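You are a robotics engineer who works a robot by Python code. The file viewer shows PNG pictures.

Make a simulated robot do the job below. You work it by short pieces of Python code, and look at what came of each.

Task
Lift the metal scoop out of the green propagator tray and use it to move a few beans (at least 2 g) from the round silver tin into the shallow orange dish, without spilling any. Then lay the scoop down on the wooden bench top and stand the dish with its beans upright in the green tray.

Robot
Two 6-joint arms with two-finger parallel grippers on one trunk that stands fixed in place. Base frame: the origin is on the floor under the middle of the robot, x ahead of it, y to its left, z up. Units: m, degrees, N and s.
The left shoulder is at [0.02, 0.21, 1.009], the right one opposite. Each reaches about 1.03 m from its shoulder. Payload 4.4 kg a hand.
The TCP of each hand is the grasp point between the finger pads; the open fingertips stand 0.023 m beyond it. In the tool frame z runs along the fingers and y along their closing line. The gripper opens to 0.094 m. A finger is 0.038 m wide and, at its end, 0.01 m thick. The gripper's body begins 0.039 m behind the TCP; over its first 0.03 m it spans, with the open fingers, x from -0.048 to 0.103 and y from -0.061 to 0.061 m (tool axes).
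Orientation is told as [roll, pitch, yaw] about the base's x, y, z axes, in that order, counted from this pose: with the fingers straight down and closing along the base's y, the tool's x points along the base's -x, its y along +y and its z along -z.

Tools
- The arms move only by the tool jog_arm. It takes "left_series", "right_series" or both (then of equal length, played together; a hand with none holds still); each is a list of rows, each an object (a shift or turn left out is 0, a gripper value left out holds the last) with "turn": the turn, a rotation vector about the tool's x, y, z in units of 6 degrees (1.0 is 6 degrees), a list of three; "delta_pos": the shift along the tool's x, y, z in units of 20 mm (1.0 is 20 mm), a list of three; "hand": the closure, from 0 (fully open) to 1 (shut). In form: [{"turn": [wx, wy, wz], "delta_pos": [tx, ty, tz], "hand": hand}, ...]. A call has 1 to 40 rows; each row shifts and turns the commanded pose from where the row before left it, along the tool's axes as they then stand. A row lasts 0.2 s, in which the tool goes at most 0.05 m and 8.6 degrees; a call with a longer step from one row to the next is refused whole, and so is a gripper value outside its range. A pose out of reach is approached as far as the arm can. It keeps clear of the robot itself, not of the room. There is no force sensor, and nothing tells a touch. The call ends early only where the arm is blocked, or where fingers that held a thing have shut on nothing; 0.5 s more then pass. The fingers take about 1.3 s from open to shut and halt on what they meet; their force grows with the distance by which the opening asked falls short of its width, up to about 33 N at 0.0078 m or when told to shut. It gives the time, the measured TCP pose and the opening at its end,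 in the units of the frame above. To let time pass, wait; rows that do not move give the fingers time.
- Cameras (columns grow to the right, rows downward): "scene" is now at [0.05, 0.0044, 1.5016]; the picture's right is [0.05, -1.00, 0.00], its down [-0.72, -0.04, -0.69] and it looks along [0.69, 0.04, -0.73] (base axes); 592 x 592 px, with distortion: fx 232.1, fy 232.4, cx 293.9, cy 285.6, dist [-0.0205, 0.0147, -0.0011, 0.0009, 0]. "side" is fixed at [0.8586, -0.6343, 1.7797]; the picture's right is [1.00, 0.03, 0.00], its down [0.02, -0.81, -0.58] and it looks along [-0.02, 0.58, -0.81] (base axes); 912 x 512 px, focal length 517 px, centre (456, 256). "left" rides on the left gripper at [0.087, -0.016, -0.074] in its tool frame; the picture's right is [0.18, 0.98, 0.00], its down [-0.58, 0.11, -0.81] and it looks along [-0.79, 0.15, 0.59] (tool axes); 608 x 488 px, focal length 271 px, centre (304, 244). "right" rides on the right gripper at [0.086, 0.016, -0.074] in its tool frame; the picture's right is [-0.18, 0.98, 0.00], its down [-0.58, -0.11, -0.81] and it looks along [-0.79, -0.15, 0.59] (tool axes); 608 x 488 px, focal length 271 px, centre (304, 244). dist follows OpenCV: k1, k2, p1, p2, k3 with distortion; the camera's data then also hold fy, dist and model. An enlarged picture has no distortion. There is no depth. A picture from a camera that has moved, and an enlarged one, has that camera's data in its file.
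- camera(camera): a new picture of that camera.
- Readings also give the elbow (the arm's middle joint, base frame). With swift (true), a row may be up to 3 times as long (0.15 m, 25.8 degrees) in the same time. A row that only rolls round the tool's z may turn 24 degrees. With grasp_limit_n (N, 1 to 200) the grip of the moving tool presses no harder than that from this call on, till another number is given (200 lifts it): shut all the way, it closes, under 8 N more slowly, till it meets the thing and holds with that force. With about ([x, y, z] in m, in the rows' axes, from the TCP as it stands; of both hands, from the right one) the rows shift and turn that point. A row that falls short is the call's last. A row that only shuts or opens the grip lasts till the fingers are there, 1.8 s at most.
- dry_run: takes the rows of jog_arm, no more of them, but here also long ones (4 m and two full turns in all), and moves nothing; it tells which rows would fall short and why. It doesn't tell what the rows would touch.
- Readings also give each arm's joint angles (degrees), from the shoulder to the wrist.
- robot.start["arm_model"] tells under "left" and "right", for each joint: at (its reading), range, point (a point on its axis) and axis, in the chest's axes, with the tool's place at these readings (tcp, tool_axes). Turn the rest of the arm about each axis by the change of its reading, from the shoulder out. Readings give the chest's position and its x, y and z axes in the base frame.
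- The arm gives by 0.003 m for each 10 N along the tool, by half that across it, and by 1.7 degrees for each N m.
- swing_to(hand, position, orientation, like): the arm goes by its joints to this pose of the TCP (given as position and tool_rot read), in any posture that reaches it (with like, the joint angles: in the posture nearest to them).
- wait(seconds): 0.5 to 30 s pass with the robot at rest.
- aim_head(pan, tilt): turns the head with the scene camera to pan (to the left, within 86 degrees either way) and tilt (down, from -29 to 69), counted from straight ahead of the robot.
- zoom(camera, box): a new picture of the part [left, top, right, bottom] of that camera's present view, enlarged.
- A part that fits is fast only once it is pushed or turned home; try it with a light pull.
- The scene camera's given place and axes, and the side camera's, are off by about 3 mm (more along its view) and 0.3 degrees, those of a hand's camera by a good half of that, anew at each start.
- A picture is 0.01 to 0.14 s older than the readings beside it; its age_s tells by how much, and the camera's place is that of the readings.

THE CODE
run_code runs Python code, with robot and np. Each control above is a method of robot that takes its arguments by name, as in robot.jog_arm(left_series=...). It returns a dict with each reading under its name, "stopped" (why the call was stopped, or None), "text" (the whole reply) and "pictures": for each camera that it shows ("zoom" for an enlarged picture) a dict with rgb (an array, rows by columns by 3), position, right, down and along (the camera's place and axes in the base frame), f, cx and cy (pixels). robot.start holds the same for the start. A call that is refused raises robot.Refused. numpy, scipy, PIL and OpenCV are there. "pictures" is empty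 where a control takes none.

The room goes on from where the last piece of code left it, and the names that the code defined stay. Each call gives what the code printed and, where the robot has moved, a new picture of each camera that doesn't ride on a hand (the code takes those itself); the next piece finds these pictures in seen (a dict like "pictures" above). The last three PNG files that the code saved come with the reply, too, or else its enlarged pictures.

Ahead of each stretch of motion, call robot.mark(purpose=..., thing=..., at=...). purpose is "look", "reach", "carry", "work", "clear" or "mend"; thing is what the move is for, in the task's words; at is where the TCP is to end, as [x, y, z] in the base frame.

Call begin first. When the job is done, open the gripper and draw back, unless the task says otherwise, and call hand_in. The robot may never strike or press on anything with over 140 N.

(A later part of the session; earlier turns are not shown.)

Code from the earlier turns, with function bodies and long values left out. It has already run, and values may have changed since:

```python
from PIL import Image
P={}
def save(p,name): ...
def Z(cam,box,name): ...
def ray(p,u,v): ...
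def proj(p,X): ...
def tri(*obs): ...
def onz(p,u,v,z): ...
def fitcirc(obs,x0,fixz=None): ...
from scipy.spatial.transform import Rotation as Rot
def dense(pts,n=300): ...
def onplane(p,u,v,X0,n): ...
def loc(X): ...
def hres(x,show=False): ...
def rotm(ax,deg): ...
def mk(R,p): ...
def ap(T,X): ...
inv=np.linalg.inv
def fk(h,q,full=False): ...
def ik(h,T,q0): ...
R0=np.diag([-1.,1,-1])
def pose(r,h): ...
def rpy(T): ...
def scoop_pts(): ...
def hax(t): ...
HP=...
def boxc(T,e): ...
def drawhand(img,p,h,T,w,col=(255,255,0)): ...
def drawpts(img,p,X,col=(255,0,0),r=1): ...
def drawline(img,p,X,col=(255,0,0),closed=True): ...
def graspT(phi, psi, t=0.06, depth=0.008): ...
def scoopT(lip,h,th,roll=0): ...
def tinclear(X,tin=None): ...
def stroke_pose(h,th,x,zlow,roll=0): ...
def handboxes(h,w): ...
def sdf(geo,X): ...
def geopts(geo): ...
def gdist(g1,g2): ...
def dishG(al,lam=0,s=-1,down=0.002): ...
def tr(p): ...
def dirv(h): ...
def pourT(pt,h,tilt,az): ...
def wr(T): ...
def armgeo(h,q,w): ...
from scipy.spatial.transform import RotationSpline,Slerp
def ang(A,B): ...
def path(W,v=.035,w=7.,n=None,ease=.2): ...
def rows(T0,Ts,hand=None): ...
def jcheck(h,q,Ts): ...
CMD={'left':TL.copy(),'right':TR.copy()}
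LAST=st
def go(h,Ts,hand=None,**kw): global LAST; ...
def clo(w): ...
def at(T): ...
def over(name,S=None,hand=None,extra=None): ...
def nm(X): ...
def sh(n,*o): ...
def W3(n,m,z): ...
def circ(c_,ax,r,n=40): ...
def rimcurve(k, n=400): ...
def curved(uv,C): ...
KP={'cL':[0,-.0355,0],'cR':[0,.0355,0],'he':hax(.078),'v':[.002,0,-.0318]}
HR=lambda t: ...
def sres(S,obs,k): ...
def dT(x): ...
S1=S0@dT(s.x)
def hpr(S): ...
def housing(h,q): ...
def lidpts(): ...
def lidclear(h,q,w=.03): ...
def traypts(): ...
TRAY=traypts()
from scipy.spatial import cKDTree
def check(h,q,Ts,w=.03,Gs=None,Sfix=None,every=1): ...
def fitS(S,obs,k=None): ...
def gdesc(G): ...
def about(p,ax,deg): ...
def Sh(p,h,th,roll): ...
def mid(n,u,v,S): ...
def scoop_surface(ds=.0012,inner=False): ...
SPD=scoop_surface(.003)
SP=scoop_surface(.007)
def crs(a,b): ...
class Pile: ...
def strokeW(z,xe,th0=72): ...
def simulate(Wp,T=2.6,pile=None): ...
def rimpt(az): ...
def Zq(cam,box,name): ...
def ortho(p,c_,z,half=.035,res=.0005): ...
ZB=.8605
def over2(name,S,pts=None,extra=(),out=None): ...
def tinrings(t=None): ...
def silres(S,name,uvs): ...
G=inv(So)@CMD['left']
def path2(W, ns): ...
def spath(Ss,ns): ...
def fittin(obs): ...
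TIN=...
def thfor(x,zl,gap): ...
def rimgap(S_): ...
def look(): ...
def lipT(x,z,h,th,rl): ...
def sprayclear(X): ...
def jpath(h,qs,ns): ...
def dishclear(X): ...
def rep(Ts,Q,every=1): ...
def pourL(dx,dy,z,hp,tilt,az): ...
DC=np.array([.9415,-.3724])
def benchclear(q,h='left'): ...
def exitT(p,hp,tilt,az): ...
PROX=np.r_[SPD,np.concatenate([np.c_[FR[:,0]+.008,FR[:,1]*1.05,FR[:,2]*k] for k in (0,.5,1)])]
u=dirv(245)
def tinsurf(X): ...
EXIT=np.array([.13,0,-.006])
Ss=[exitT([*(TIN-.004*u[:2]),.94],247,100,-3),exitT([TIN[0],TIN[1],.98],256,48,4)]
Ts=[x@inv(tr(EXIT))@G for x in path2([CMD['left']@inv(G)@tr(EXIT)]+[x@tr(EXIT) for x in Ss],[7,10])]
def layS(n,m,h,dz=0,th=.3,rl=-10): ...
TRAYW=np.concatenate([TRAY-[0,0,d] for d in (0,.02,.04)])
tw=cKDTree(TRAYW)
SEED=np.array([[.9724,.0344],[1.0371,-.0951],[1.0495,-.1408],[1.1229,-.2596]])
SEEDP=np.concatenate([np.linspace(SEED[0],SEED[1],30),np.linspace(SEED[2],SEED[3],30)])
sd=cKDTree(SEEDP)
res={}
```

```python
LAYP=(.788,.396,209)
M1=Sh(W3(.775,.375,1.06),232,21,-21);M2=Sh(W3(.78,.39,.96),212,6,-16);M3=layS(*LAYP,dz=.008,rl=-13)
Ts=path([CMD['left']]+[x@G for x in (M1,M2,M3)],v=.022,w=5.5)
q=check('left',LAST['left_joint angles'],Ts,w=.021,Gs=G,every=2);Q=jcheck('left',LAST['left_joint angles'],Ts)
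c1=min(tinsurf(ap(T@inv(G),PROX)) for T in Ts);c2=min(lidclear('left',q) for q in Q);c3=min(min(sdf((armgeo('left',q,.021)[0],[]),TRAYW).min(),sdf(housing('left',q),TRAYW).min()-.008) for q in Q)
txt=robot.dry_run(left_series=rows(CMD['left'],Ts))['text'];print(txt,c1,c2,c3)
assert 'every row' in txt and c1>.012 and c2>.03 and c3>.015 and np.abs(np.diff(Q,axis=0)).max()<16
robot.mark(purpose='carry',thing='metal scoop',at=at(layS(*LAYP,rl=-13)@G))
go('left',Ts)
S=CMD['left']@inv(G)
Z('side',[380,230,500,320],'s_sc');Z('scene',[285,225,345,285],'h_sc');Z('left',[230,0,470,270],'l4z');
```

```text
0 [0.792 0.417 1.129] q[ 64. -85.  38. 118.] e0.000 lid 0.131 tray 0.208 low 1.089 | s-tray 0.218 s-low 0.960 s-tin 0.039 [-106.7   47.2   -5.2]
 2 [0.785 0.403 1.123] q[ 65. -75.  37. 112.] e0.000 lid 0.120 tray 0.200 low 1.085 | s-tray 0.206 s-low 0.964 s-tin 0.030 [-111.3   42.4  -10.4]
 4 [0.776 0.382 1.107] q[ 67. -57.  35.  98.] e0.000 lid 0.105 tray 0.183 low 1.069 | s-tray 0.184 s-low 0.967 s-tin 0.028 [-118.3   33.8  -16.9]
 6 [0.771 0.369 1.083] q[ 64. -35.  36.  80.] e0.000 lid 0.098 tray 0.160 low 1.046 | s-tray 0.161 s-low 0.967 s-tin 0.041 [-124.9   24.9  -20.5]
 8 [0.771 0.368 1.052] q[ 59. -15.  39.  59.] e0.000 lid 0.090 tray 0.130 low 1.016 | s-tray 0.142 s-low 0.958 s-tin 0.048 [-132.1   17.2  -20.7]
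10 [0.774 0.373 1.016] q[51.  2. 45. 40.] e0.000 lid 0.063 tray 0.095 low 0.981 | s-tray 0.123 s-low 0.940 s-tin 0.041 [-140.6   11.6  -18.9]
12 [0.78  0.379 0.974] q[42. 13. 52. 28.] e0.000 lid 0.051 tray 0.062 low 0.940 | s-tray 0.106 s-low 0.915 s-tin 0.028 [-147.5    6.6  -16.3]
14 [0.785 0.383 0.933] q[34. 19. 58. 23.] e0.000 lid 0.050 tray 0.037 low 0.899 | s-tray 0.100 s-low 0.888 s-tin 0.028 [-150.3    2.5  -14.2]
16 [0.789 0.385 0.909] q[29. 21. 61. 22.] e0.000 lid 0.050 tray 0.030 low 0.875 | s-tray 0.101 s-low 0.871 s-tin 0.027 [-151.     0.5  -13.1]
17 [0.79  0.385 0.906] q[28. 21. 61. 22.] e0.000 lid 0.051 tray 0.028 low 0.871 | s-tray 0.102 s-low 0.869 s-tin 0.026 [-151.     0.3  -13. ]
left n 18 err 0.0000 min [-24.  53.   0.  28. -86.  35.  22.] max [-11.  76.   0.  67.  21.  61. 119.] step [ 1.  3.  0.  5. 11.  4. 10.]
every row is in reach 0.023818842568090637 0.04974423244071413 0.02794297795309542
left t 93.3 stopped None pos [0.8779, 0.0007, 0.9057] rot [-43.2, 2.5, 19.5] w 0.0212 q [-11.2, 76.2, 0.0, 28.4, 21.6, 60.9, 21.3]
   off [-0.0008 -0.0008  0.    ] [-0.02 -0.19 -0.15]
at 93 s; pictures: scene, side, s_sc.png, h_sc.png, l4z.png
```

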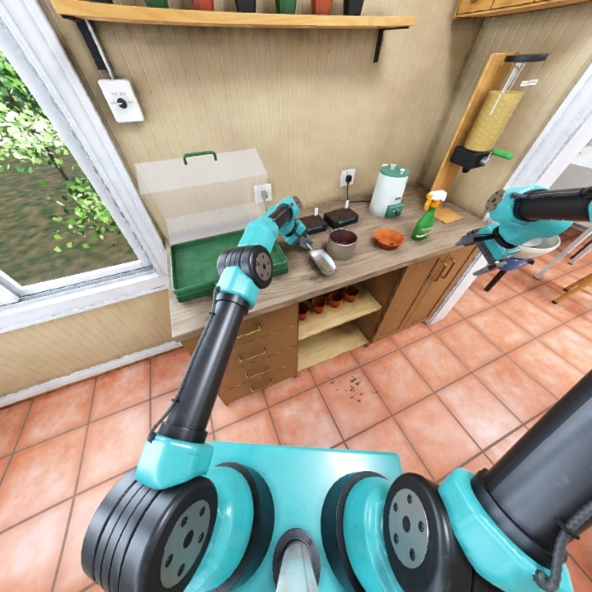

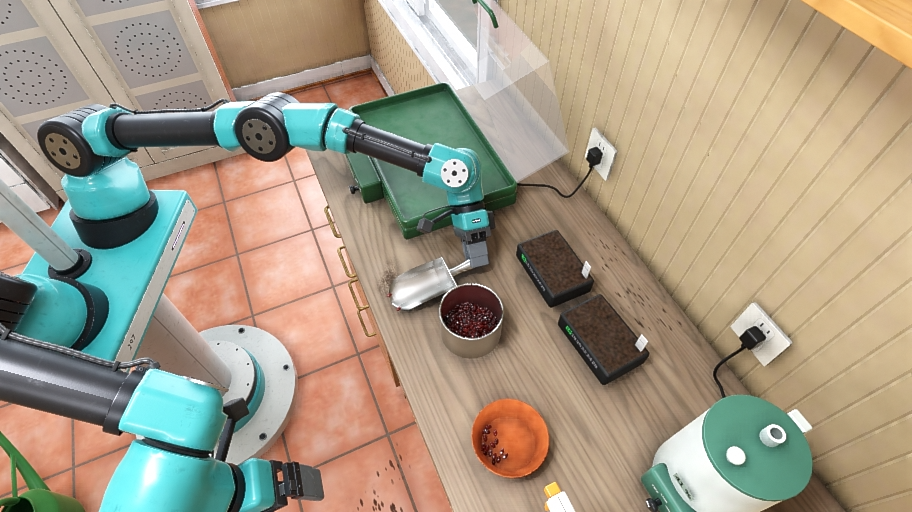

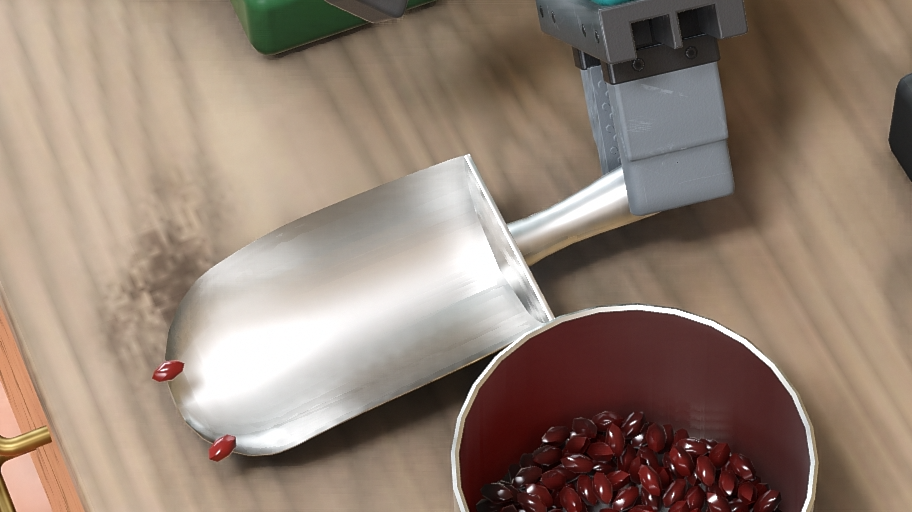

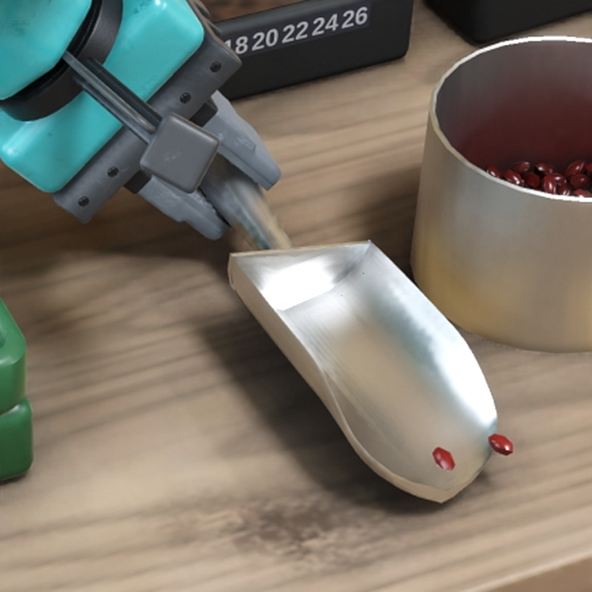

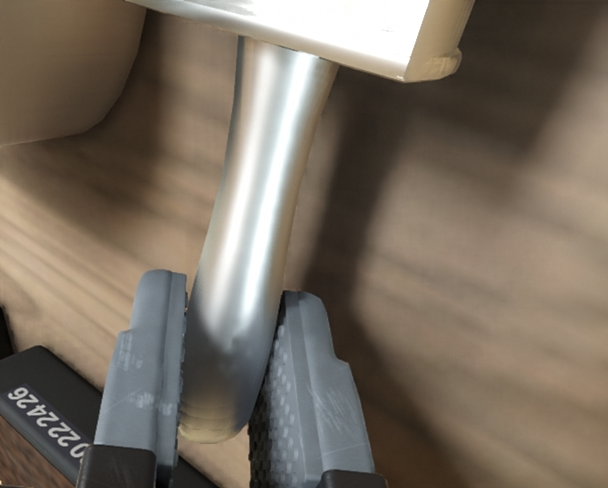

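```python
KP['keel']=[.1305,0,-.0353]
obs={'s_sc':{'cL':(467,155),'rim':[(400,177),(320,210),(250,244),(205,274),(178,312),(166,355),(175,405),(195,432),(255,456),(290,449),(330,428),(400,393),(480,358)]},
'h_sc':{'cL':(230,254),'cR':(371,240),'keel':(443,502),'rim':[(420,292),(462,340),(487,383),(498,418),(488,460),(465,485),(410,484),(378,462),(352,430),(325,375),(280,318)]}}
So=fitS(S,obs);print(hpr(So),(So[:3,3]-S[:3,3])*1000,'keel z front/back',ap(So,[[.13,0,-.0353],[0,0,-.0353]])[:,2],'O z',So[2,3],'(rest in tray: O',S1[2,3],'keel',ap(S1,[[.13,0,-.0353],[0,0,-.0353]])[:,2],')')
print('finger corner at 30 mm',ap(CMD['left'],[[x,.025,.023] for x in(-.019,.019)])[:,2])
```

```text
fit d [-0.1  1.5 -2.6] [-0.2 -0.2  0.3] res max 1.40 sd 0.56
[-150.7    0.1  -13.2] [ 0.5474 -0.6927 -2.8617] keel z front/back [0.8665 0.8668] O z 0.9011626101528748 (rest in tray: O 0.9367820417549008 keel [0.9012 0.902 ] )
finger corner at 30 mm [0.8709 0.8727]
at 93 s; pictures: none, as the robot has not moved
```

```python
Td=tr([0,0,-.0062])@CMD['left']
B1=tr([0,0,.006])@Td@tr([0,0,-.04])
B2=mk(Td[:3,:3],W3(.69,.30,1.0))
PARK=mk(Rot.from_euler('xyz',[-5,0,15],degrees=True).as_matrix()@R0,[.50,.42,1.06])
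B2[:3,:3]=Slerp([0,1],Rot.from_matrix([Td[:3,:3],PARK[:3,:3]]))(.4).as_matrix()
Tb=path([Td,B1,B2,PARK],v=.035,w=6)
q=check('left',LAST['left_joint angles'],Tb,w=.033,Sfix=tr([0,0,-.006])@So,every=2);Q=jcheck('left',LAST['left_joint angles'],Tb)
assert min(lidclear('left',q) for q in Q)>.025 and np.abs(np.diff(Q,axis=0)).max()<15
robot.mark(purpose='carry',thing='metal scoop',at=at(Td))
go('left',path([CMD['left'],Td],n=4))
robot.mark(purpose='clear',thing='metal scoop',at=at(PARK))
go('left',[Td,Td]+Tb,hand=[clo(.033)]*2+[None]*7+list(np.linspace(clo(.04),0,len(Tb)-7)))
Z('side',[370,220,520,360],'s_sc');Z('scene',[280,215,365,290],'h_sc');
```

```text
0 [0.791 0.383 0.903] q[28. 22. 61. 21.] e0.000 lid 0.052 tray 0.024 low 0.864 scoop 0.005
 2 [0.795 0.365 0.924] q[32. 22. 61. 21.] e0.000 lid 0.044 tray 0.016 low 0.885 scoop 0.016
 4 [0.768 0.342 0.962] q[47. 19. 57. 21.] e0.000 lid 0.056 tray 0.031 low 0.925 scoop 0.047
 6 [0.715 0.314 0.99 ] q[64. 10. 52. 27.] e0.000 lid 0.078 tray 0.047 low 0.954 scoop 0.078
 8 [0.663 0.277 1.011] q[79.  2. 48. 34.] e0.000 lid 0.130 tray 0.053 low 0.977 scoop 0.112
10 [0.629 0.223 1.027] q[91. -5. 48. 38.] e0.000 lid 0.169 tray 0.079 low 0.996 scoop 0.156
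12 [0.61  0.16  1.039] q[100. -10.  48.  40.] e0.000 lid 0.191 tray 0.090 low 1.009 scoop 0.212
14 [0.602 0.094 1.048] q[106. -14.  49.  39.] e0.000 lid 0.201 tray 0.100 low 1.020 scoop 0.273
16 [0.603 0.027 1.054] q[110. -17.  50.  36.] e0.000 lid 0.201 tray 0.107 low 1.027 scoop 0.336
18 [ 0.61  -0.039  1.058] q[112. -18.  52.  31.] e0.000 lid 0.196 tray 0.117 low 1.031 scoop 0.398
20 [ 0.621 -0.103  1.059] q[112. -19.  53.  24.] e0.000 lid 0.185 tray 0.117 low 1.034 scoop 0.458
22 [ 0.63  -0.143  1.06 ] q[111. -19.  54.  19.] e0.000 lid 0.176 tray 0.115 low 1.034 scoop 0.495
24 [ 0.634 -0.157  1.06 ] q[111. -19.  54.  18.] e0.000 lid 0.174 tray 0.116 low 1.034 scoop 0.508
left n 25 err 0.0001 min [-19.  13.   0.  28. -19.  48.  18.] max [  8.  76.   0. 113.  22.  61.  40.] step [ 3.  6.  0. 10.  5.  3.  3.]
left t 94.7 stopped stopped in row 4 (left hand): the held thing left the tool; the commanded pose is now the measured one pos [0.8776, 0.0005, 0.9001] rot [-43.3, 2.8, 19.5] w 0.0001 q [-11.0, 76.6, 0.0, 28.4, 21.9, 60.7, 21.1]
   off [-0.0011 -0.001   0.0006] [-0.22  0.05 -0.15]
t: 94.7
left_position: [0.8776, 0.0005, 0.9001]
left_tool_rot: [-43.3, 2.8, 19.5]
left_grip_width: 0.0001
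left_joint angles: [-11.0, 76.6, 0.0, 28.4, 21.9, 60.7, 21.1]
left_elbow: [0.4734, 0.1494, 1.1026]
right_position: [0.6208, -0.5072, 1.0595]
right_tool_rot: [22.9, -0.1, -69.8]
right_grip_width: 0.0941
right_joint angles: [16.2, 22.9, 0.0, 90.8, -6.9, 42.5, 54.0]
right_elbow: [0.2312, -0.4113, 1.3763]
left joints allow a turn about the tool's z of: [190.0, -150.0]
chest position: [0.0002, 0.0008, 1.0093]
chest axes: [[1.0, 0.0, 0.0], [0.0, 1.0, 0.0], [0.0, 0.0, 1.0]]
head pan, tilt: [3.1, 46.5]
stopped in row 4 (left hand): the held thing left the tool; the commanded pose is now the measured one
left t 101.1 stopped None pos [0.4995, 0.42, 1.0596] rot [-5.1, -0.1, 14.9] w 0.0941 q [8.0, 13.3, 0.0, 110.8, -18.5, 53.8, 17.3]
   off [-0.0005  0.     -0.0004] [-0.07 -0.12 -0.1 ]
at 101 s; pictures: scene, side, s_sc.png, h_sc.png
```

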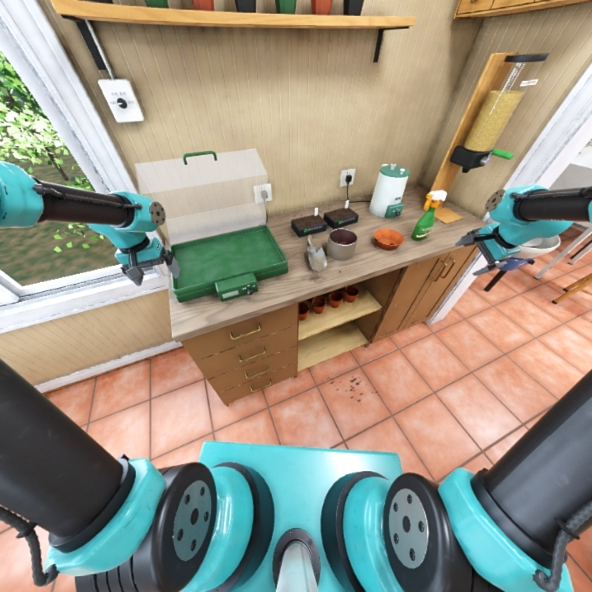

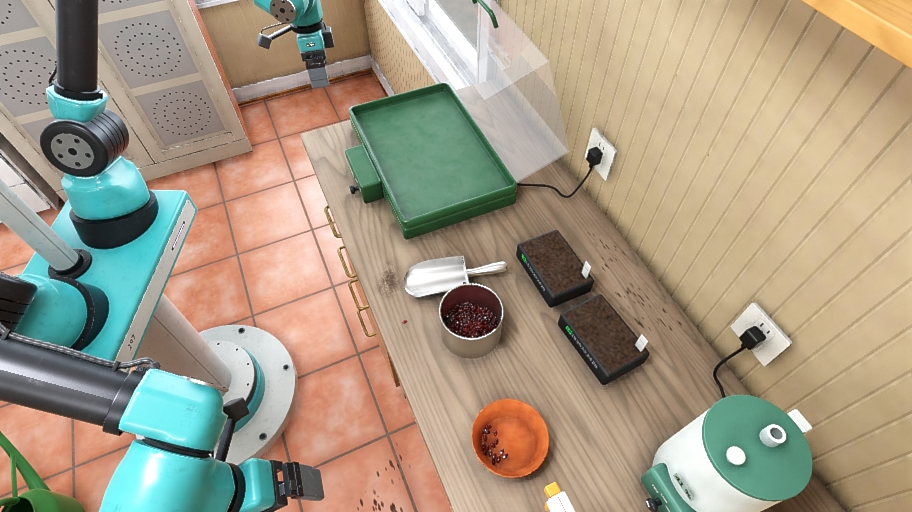

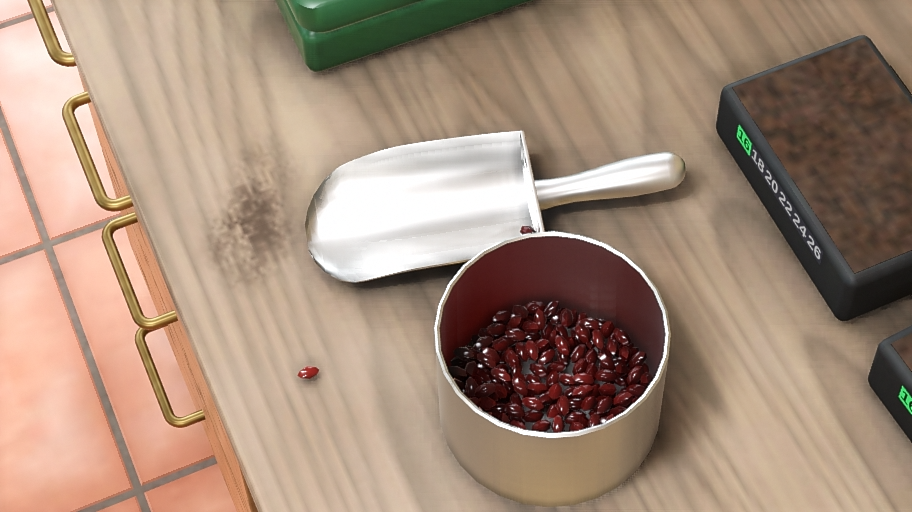

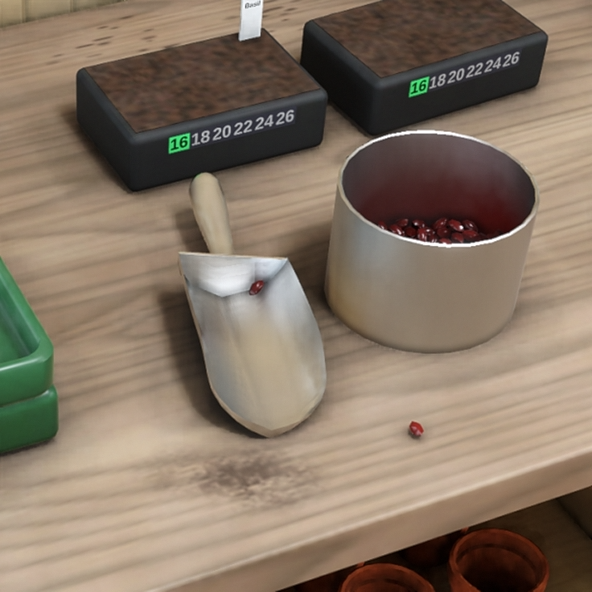

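```python
Z('side',[390,307,420,337],'s_b');Z('scene',[328,259,351,282],'h_b');Z('side',[330,180,680,512],'s_all')
print(tri(('s_sc',308,372),('h_sc',416,430)))
fittin([('s_sc',[(434,328),(671,328),(550,232),(552,437)]),('h_sc',[(336,183),(539,190),(430,130),(450,247)])]);
```

```text
(array([ 0.7405, -0.1421,  0.8642]), array([0.0004, 0.0004]))
tin [ 0.8729 -0.1551] moved [ -1.8971 -19.2671] 0.0009269822671750874
at 101 s; pictures: s_b.png, h_b.png, s_all.png
```

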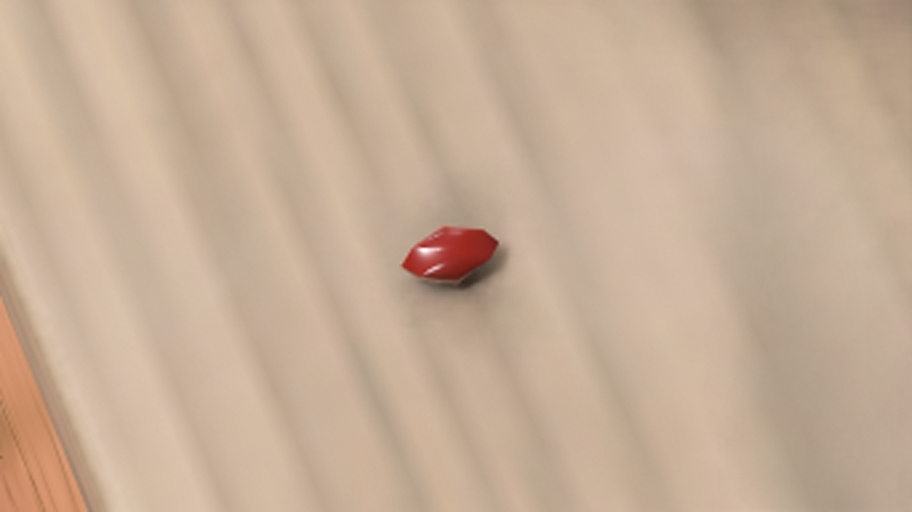

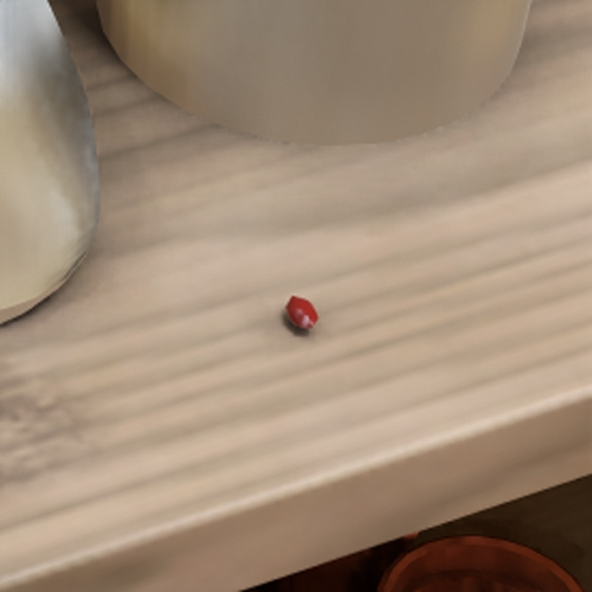

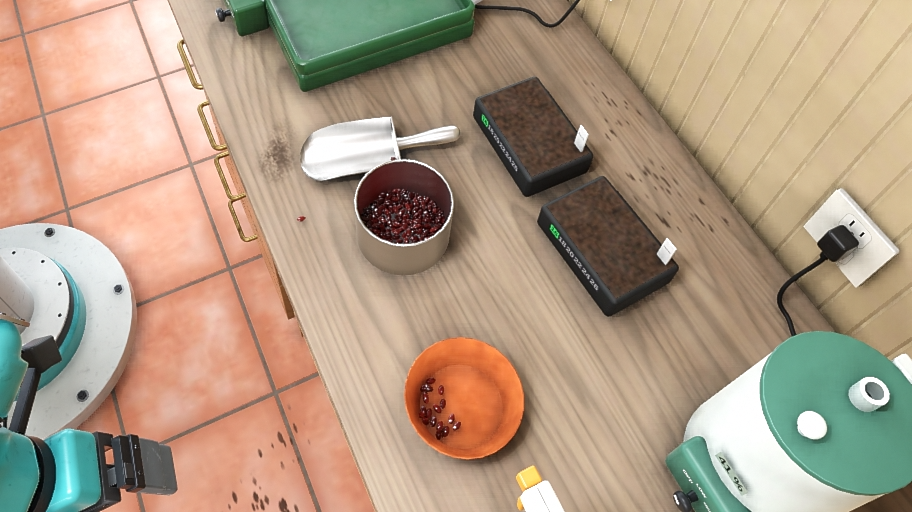

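```python
TIN=np.array([.8729,-.1549])
BEAN=tri(('s_b',451,254),('h_b',301,313))[0];print(BEAN)
Rb=Rot.from_euler('xyz',[0,0,12],degrees=True).as_matrix()@R0
TB1=mk(Rb,[BEAN[0],BEAN[1],ZB+.023+.016]);TB0=mk(Rot.from_euler('xyz',[2,0,4],degrees=True).as_matrix()@R0,[BEAN[0]-.008,BEAN[1]-.02,.955])
Ts=path([CMD['right'],TB0,TB1],v=.035,w=7);Q=jcheck('right',LAST['right_joint angles'],Ts)
TINP=np.concatenate([circ([*TIN,z],[0,0,1],.06) for z in (.9405,.92,.9,.88)])
c1=min(sdf(armgeo('right',q,.03),TINP).min() for q in Q);print(c1);assert c1>.012
robot.mark(purpose='mend',thing='stray bean on the bench',at=[float(BEAN[0]),float(BEAN[1]),ZB+.024])
go('right',Ts,hand=np.minimum(1,np.arange(1,len(Ts)+1)/(len(Ts)-4))*clo(.02))
P['r2']=robot.camera(camera='right')['pictures']['right'];u_,v_=proj('r2',BEAN);print(u_,v_)
Zq('right',[u_-70,v_-50,u_+70,v_+80],'r_b');img=P['r_b']['rgb'].copy();drawpts(img,P['r_b'],[BEAN],(0,255,0),2);Image.fromarray(img).save('r_b.png');print(proj('r_b',BEAN))
def fing(name,h):
    img=P[name]['rgb'].copy();T=pose(LAST,h);w=LAST[h+'_grip_width']/2
    for sg in (1,-1):
        for y in (w,w+.01): drawline(img,P[name],ap(T,[[-.019,sg*y,0],[-.019,sg*y,.023],[.019,sg*y,.023],[.019,sg*y,0]]),(255,255,0),False)
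    Image.fromarray(img).save(name+'.png')
Zq('side',[378,285,432,337],'s_b2');fing('s_b2','right');Zq('scene',[322,248,358,284],'h_b2');fing('h_b2','right')
```

```text
[ 0.7409 -0.1423  0.8644]
right n 17 err 0.0000 min [-12.  23.   0.  78. -24.  42.  16.] max [16. 54.  0. 91. -7. 58. 54.] step [3. 3. 0. 2. 2. 2. 4.]
0.022496460870853354
right t 104.8 stopped None pos [0.7406, -0.1448, 0.8977] rot [-0.1, 0.2, 12.1] w 0.0198 q [-11.8, 54.2, 0.0, 78.7, -24.6, 54.2, 15.6]
   off [-0.0003 -0.0025 -0.0018] [-0.14  0.17  0.1 ]
307.38259913857985 176.25686639523423
[303.8975 187.5069]
at 105 s; pictures: scene, side, r_b.png, s_b2.png, h_b2.png
```

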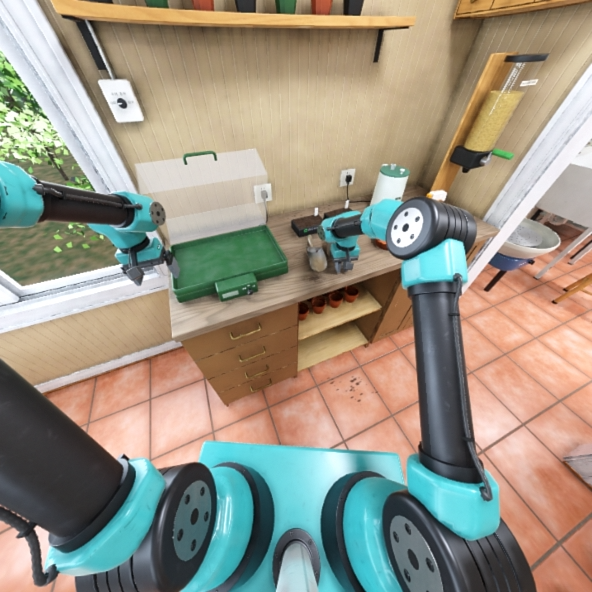

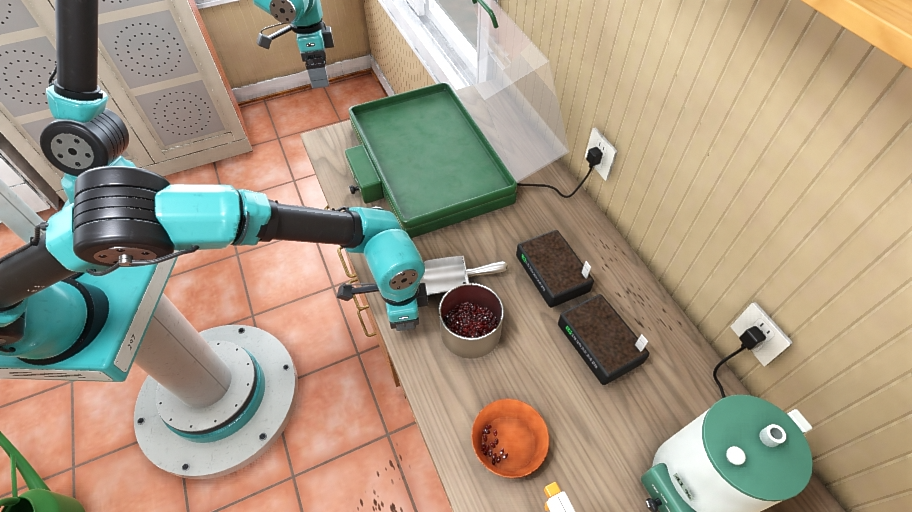

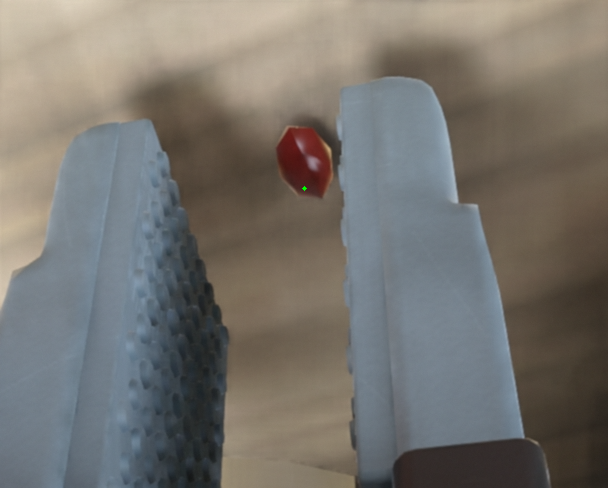

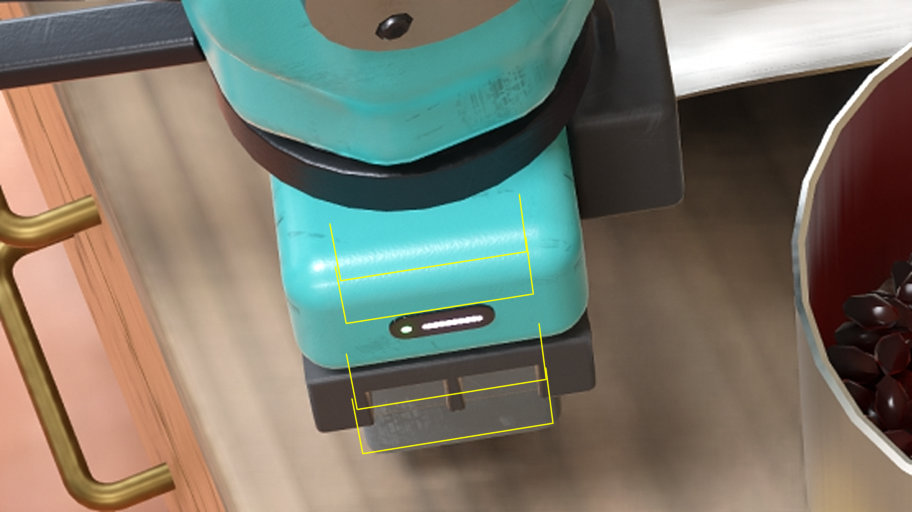

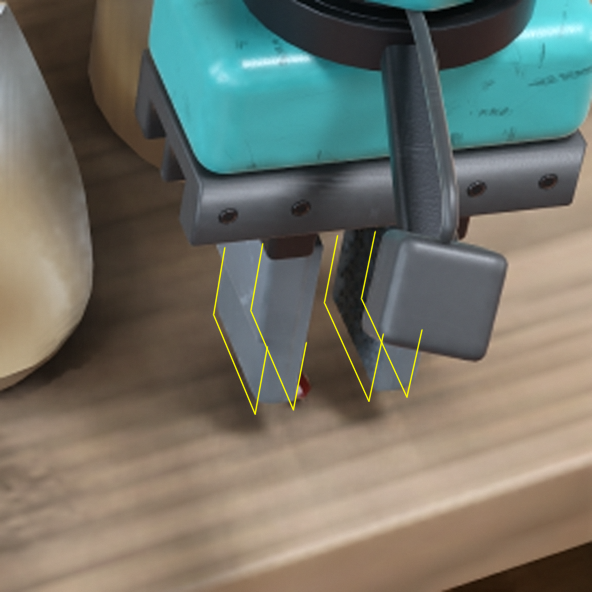

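```python
T=pose(LAST,'right');w=.0099
print('fingertip px',proj('r_b',ap(T,[[.019,w,.023],[.019,-w,.023],[-.019,-w,.023],[.019,w+.01,.023],[.019,-w-.01,.023]])).round())
for dx in (-.003,-.002,-.001,0):
    X=onplane('r_b',304.5,161,BEAN+[dx,0,0],np.array([1.,0,0]));print(dx,X,ap(inv(T),X))
print('cam in tool',ap(inv(T),P['r_b']['position']))
print('side fingertip edge',[ap(inv(T),onplane('s_b2',*uv,ap(T,[0,0,.021]),T[:3,2])) for uv in [(368,451),(562,421)]])
print('scene fingertip',[ap(inv(T),onplane('h_b2',*uv,ap(T,[.0172,0,0]),T[:3,0])) for uv in [(300,399),(260,404),(374,392),(413,388)]])
```

```text
fingertip px [[339.  99.]
 [169. 127.]
 [243. 344.]
 [428.  85.]
 [ 86. 141.]]
-0.003 [ 0.7379 -0.1423  0.8627] [0.002  0.003  0.0351]
-0.002 [ 0.7389 -0.1423  0.8614] [0.001  0.0029 0.0363]
-0.001 [ 0.7399 -0.1422  0.8601] [-0.      0.0027  0.0376]
0 [ 0.7409 -0.1422  0.8588] [-0.001   0.0025  0.0389]
cam in tool [ 0.0881  0.0175 -0.0755]
side fingertip edge [array([ 0.0177, -0.0207,  0.021 ]), array([-0.0209, -0.021 ,  0.021 ])]
scene fingertip [array([0.0172, 0.0077, 0.0215]), array([0.0172, 0.0181, 0.0217]), array([ 0.0172, -0.0118,  0.0219]), array([ 0.0172, -0.0221,  0.0221])]
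at 105 s; pictures: none, as the robot has not moved
```

```python
TB2=tr([0,0,-.0141])@CMD['right']@tr([0,.0027,0])
robot.mark(purpose='mend',thing='stray bean on the bench',at=at(TB2))
r=go('right',path([CMD['right'],TB2],n=5)+[TB2,TB2],hand=[None]*6+[1.0],grasp_limit_n=4)
Z('right',[230,110,380,260],'r_b');Z('scene',[322,248,358,284],'h_b2');
```

```text
right t 107.2 stopped None pos [0.7387, -0.1402, 0.8834] rot [-0.1, 0.2, 12.0] w 0.0 q [-11.7, 55.2, 0.0, 79.2, -25.1, 52.9, 16.3]
   off [-0.0017 -0.0005 -0.002 ] [-0.14  0.17  0.  ]
at 108 s; pictures: scene, side, r_b.png, h_b2.png
```

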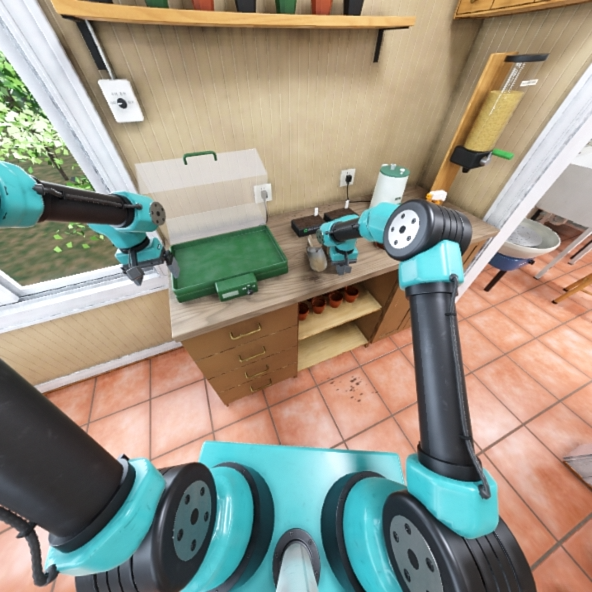

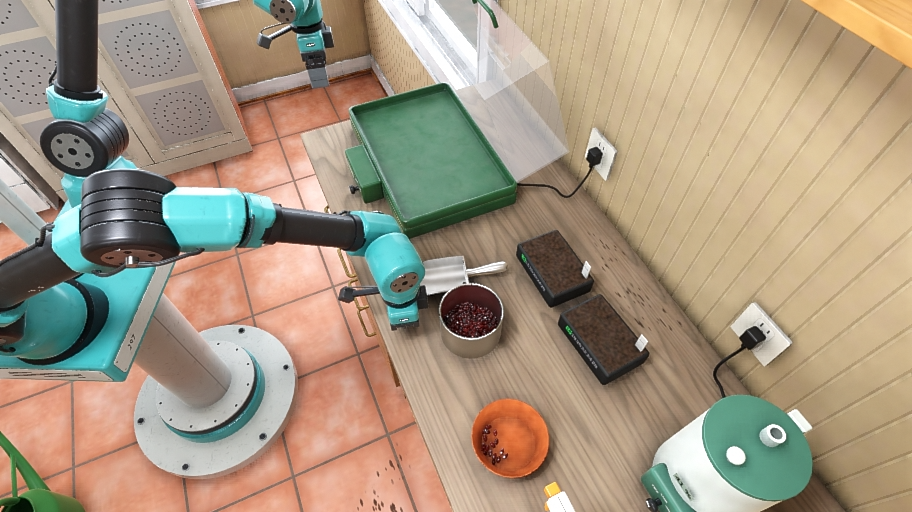

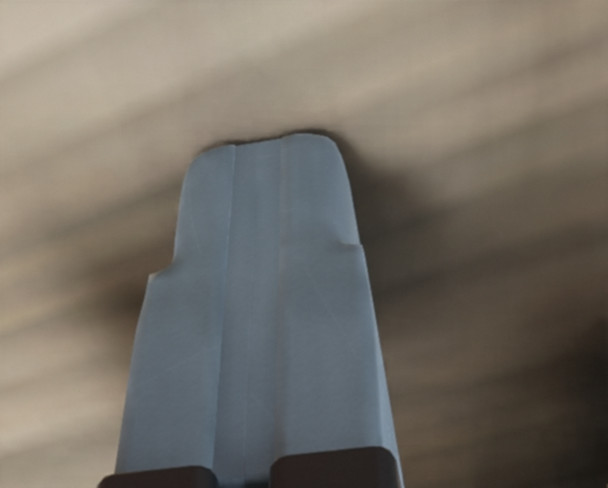

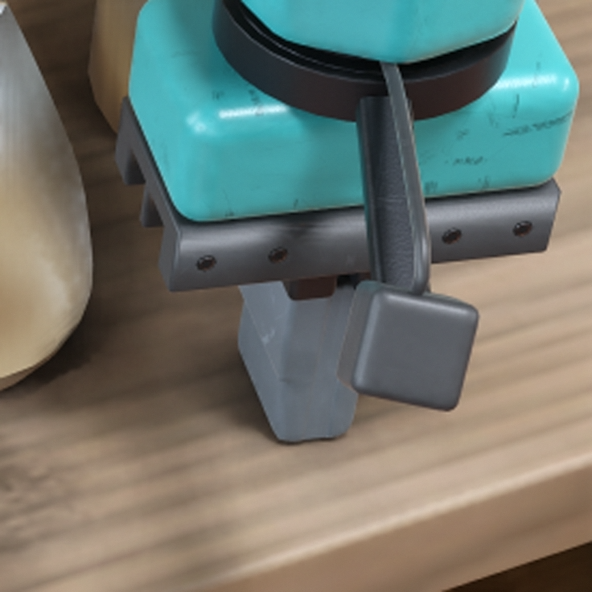

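```python
TB3=tr([0,0,.022])@CMD['right']
robot.mark(purpose='mend',thing='stray bean on the bench',at=at(TB3))
r=go('right',path([CMD['right'],TB3],n=5))
Z('right',[200,60,410,270],'r_b');Z('scene',[322,248,358,284],'h_b2');Z('side',[340,250,520,400],'s_b2');
```

```text
right t 109.0 stopped None pos [0.7401, -0.1409, 0.9055] rot [-0.1, 0.2, 12.0] w 0.0 q [-12.2, 53.8, 0.0, 78.5, -24.3, 55.0, 15.7]
   off [-0.0003 -0.0012 -0.0019] [-0.14  0.17  0.  ]
at 109 s; pictures: scene, side, r_b.png, h_b2.png, s_b2.png
```

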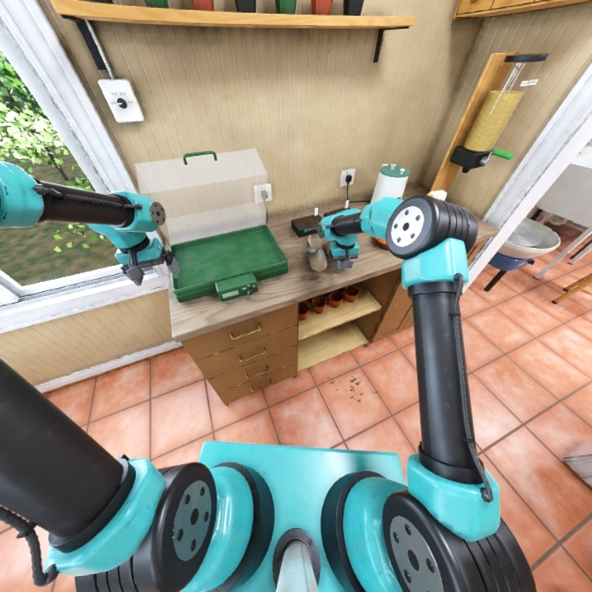

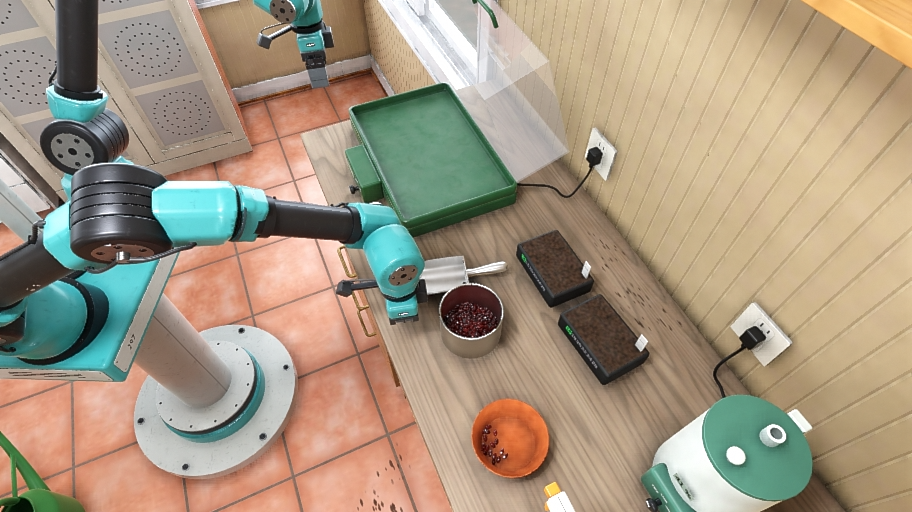

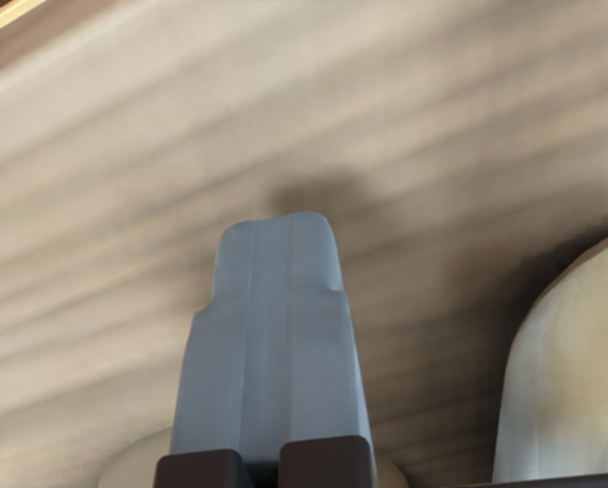

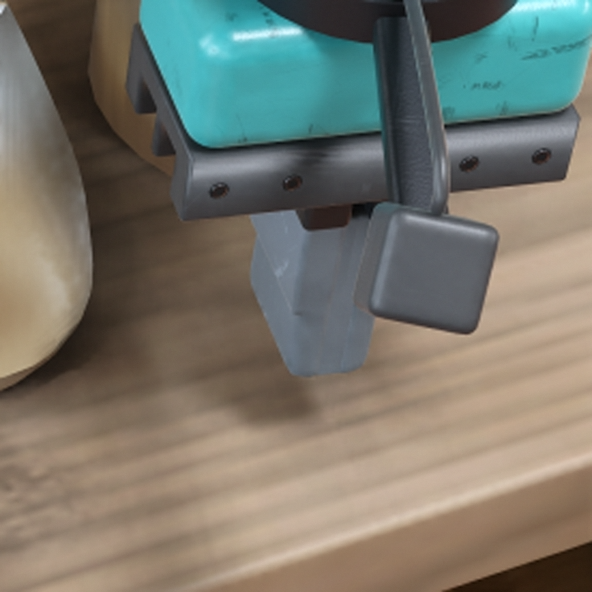

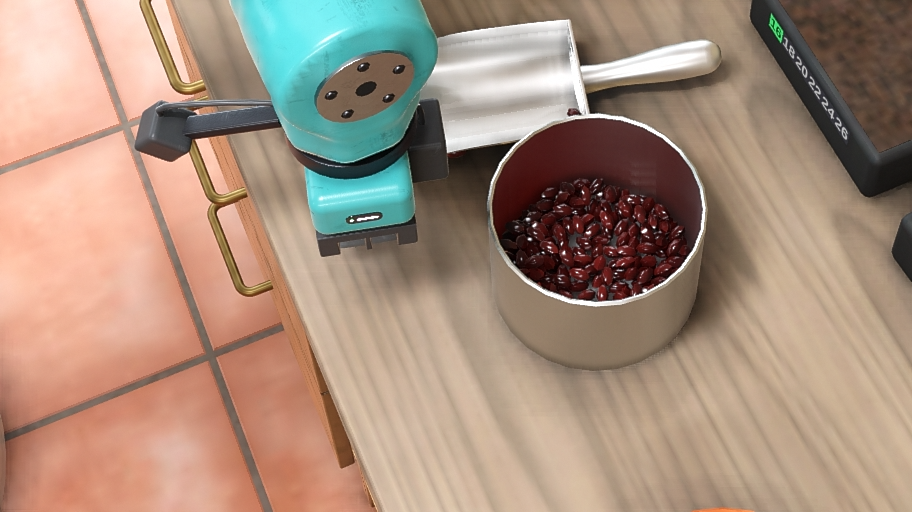

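```python
Z('side',[412,280,448,310],'s_b');Z('scene',[305,238,345,278],'h_b');P['r3']=robot.camera(camera='right')['pictures']['right'];save(P['r3'],'r3')
print(onz('s_b2',455,155,.8643))
```

```text
[ 0.7873 -0.0789  0.8643]
at 109 s; pictures: s_b.png, h_b.png, r3.png
```

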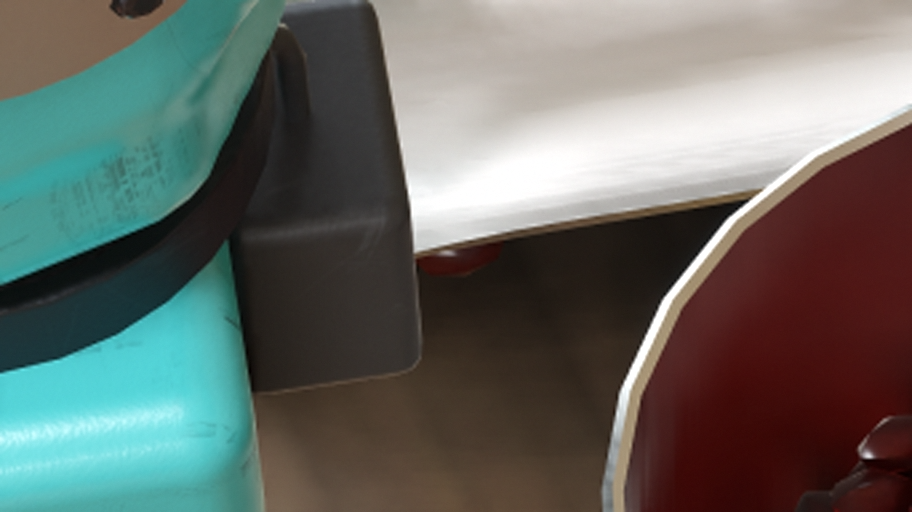

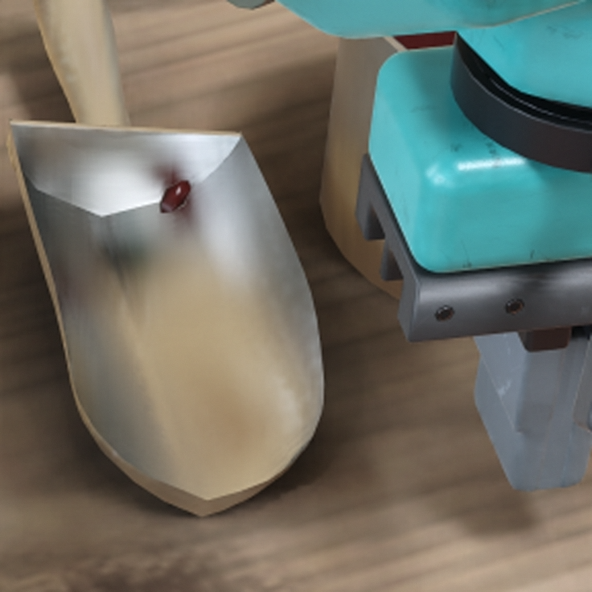

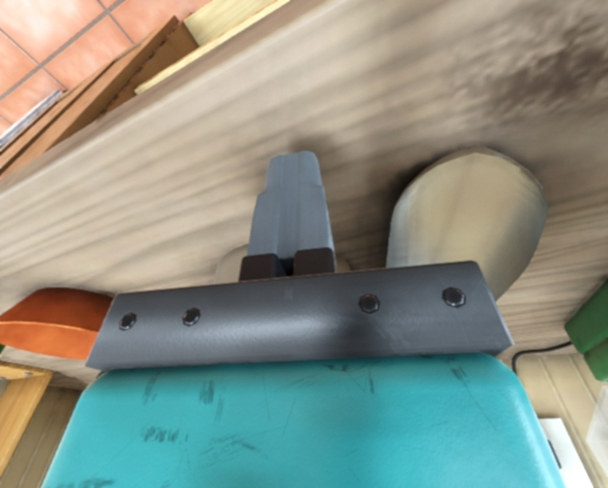

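```python
obs={'s_sc':{'cL':(523,131),'rim':[(450,136),(380,151),(335,172),(310,205),(308,245),(330,274),(360,280),(410,268)],'he':(668,169)},'h_b':{'cL':(10,121),'cR':(241,132),'keel':(202,517),'lip':(205,499),'rim':[(280,210),(315,310),(324,390),(300,450)]}}
S3=fitS(Sh(W3(.83,.42,.889),193,0,-10),obs);print(hpr(S3),S3[:3,3])
BEAN=onz('s_b',458,252,.8643);print(BEAN,'in scoop',ap(inv(S3),BEAN))
Rb=Rot.from_euler('xyz',[0,0,0],degrees=True).as_matrix()@R0
zt=TB2[2,3]+.009
Ta=mk(Rot.from_euler('xyz',[0,0,8],degrees=True).as_matrix()@R0,[.746,-.125,zt+.002]);Tb_=mk(Rb,[.762,-.082,zt]);Tc=mk(Rb,[BEAN[0]-.0125,BEAN[1]+.008,zt]);Te=mk(Rb,[BEAN[0]-.0105,BEAN[1]+.002,zt])
Ts=path2([CMD['right'],Ta,Tb_,Tc,Te],[4,8,6,2]);Q=jcheck('right',LAST['right_joint angles'],Ts)
print(np.round([sdf(armgeo('right',q,.016),TINP).min() for q in Q],3))
print('overlap with scoop as it lies',np.round([sdf((armgeo('right',q,.016)[0][-2:],[]),ap(S3,SPD)).min() for q in Q],3))
print('body to scoop',min(sdf((armgeo('right',q,.016)[0][:-2],[]),ap(S3,SPD)).min() for q in Q))
```

```text
fit d [ 7.1  5.5 -1.6] [ 0.5 -0.6 -0.9] res max 1.48 sd 0.56
[-167.7   -0.7   -9.5] [ 0.8626 -0.0352  0.893 ]
[ 0.788  -0.0773  0.8643] in scoop [ 0.0814  0.0299 -0.0252]
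right n 20 err 0.0000 min [-16.  54.   0.  65. -24.  55.  16.] max [-12.  62.   0.  78. -22.  61.  29.] step [0. 1. 0. 1. 0. 0. 2.]
[0.028 0.027 0.023 0.02  0.018 0.017 0.017 0.016 0.017 0.017 0.018 0.019 0.019 0.019 0.02  0.019 0.019 0.019 0.019 0.016 0.014]
overlap with scoop as it lies [ 0.029  0.025  0.021  0.015  0.011  0.007  0.001 -0.003 -0.003 -0.001  0.001  0.002 -0.    -0.003 -0.006 -0.007 -0.006 -0.006 -0.006 -0.007 -0.007]
body to scoop 0.035522897390092206
at 109 s; pictures: none, as the robot has not moved
```

```python
Ta=mk(Rot.from_euler('xyz',[0,0,6],degrees=True).as_matrix()@R0,[.742,-.128,zt+.002]);Tb_=mk(Rb,[.744,-.060,zt]);Te=mk(Rb,[BEAN[0]-.0105,BEAN[1]+.0025,zt])
Ts=path2([CMD['right'],Ta,Tb_,Te],[4,11,6]);Q=jcheck('right',LAST['right_joint angles'],Ts)
assert min(sdf(armgeo('right',q,.016),np.r_[TINP,TRAYW]).min() for q in Q)>.01
robot.mark(purpose='mend',thing='stray bean on the bench',at=at(Te))
r=go('right',Ts,hand=clo(.016),grasp_limit_n=200)
Z('right',[230,110,380,260],'r_b');Z('scene',[295,228,350,283],'h_b2');Z('side',[370,220,520,360],'s_b2');print(proj('r_b',BEAN))
```

```text
right n 21 err 0.0001 min [-18.  54.   0.  65. -24.  54.  16.] max [-12.  62.   0.  78. -22.  61.  32.] step [1. 1. 0. 2. 0. 1. 2.]
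Traceback (most recent call last):
  File "code77", line 4, in <module>
    assert min(sdf(armgeo('right',q,.016),np.r_[TINP,TRAYW]).min() for q in Q)>.01
           ^^^^^^^^^^^^^^^^^^^^^^^^^^^^^^^^^^^^^^^^^^^^^^^^^^^^^^^^^^^^^^^^^^^^^^^
AssertionError
at 109 s; pictures: none, as the robot has not moved
```

```python
print(np.round([sdf(armgeo('right',q,.016),TINP).min() for q in Q],3));print(np.round([sdf(armgeo('right',q,.016),TRAYW).min() for q in Q],3))
print(np.round([sdf(housing('right',q),np.r_[TINP,TRAYW]).min()-.008 for q in Q],3));print(np.round([lidclear('right',q) for q in Q],3))
print(np.array([T[:3,3] for T in Ts]))
```

```text
[0.028 0.027 0.024 0.022 0.021 0.022 0.022 0.024 0.026 0.029 0.033 0.037 0.04  0.043 0.045 0.046 0.043 0.037 0.029 0.021 0.016 0.014]
[ 0.072  0.069  0.066  0.062  0.057  0.052  0.044  0.035  0.026  0.016  0.006 -0.003 -0.011 -0.017 -0.021 -0.022 -0.02  -0.016 -0.004  0.008  0.017
  0.021]
[ 0.061  0.063  0.064  0.067  0.063  0.058  0.05   0.041  0.032  0.022  0.012  0.003 -0.005 -0.011 -0.015 -0.016 -0.014 -0.01   0.002  0.014  0.023
  0.027]
[0.103 0.1   0.099 0.098 0.095 0.09  0.083 0.075 0.067 0.059 0.051 0.044 0.038 0.034 0.031 0.03  0.028 0.025 0.024 0.027 0.032 0.034]
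[[ 0.7406 -0.1386  0.9058]
 [ 0.7411 -0.1357  0.9021]
 [ 0.7416 -0.1319  0.8983]
 [ 0.742  -0.128   0.8964]
 [ 0.7422 -0.1233  0.896 ]
 [ 0.7424 -0.117   0.8957]
 [ 0.7426 -0.1096  0.8954]
 [ 0.7427 -0.1015  0.8952]
 [ 0.7428 -0.093   0.8949]
 [ 0.7429 -0.0847  0.8948]
 [ 0.743  -0.077   0.8946]
 [ 0.7432 -0.0702  0.8945]
 [ 0.7434 -0.0648  0.8945]
 [ 0.7437 -0.0613  0.8944]
 [ 0.744  -0.06    0.8944]
 [ 0.7468 -0.0611  0.8944]
 [ 0.753  -0.0638  0.8944]
 [ 0.7611 -0.0674  0.8944]
 [ 0.769  -0.0709  0.8944]
 [ 0.7751 -0.0737  0.8944]
 [ 0.7775 -0.0748  0.8944]]
at 109 s; pictures: none, as the robot has not moved
```

```python
def armgeo(h,q,w):
    E,pts,axs=fk(h,q,True);s=-1 if h=='left' else 1
    boxes=[(E@Tb,np.array(e)) for Tb,e in handboxes(h,w)]
    W=pts[5];ax=axs[5]*s
    return boxes,[(W,W+ax*.072,.052),(W+ax*.0706,W+ax*.0706-s*axs[4]*.37,.042)]
def housing(h,q):
    E,pts,axs=fk(h,q,True);s=-1 if h=='left' else 1;ax=axs[5]*s;f=-s*axs[4];u=np.cross(ax,f)
    boxes=[(mk(np.c_[ax,f,u],pts[5]+ax*.072+f*.012),np.array([.035,.048,.038])-.008),(mk(np.c_[ax,E[:3,2],np.cross(ax,E[:3,2])],pts[5]+E[:3,2]*.01),np.array([.04,.05,.04])-.008)]
    return boxes,[(pts[5]+ax*.0706+f*.05,pts[5]+ax*.0706+f*.37,.036-.008)]
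print('forearm end vs elbow',armgeo('right',Q[0],.016)[1][1][1],LAST['right_elbow'])
cc_=min(sdf(armgeo('right',q,.016),np.r_[TINP,TRAYW]).min() for q in Q);print(cc_,min(lidclear('right',q) for q in Q));assert cc_>.01
robot.mark(purpose='mend',thing='stray bean on the bench',at=at(Te))
r=go('right',Ts,hand=clo(.016),grasp_limit_n=200)
Z('right',[230,110,380,260],'r_b');Z('scene',[295,228,350,283],'h_b2');Z('side',[370,220,520,360],'s_b2');print(proj('r_b',BEAN))
```

```text
forearm end vs elbow [ 0.4398 -0.2181  1.2968] [0.4105, -0.2115, 1.2664]
0.014361572790649951 0.18308665182807923
right t 113.6 stopped None pos [0.7769, -0.0757, 0.8933] rot [-0.3, 0.3, 0.0] w 0.016 q [-15.9, 62.2, 0.0, 65.1, -22.5, 60.7, 28.4]
   off [-0.0006 -0.0009 -0.0011] [-0.3  0.3  0. ]
[311.4164 283.1997]
at 114 s; pictures: scene, side, r_b.png, h_b2.png, s_b2.png
```

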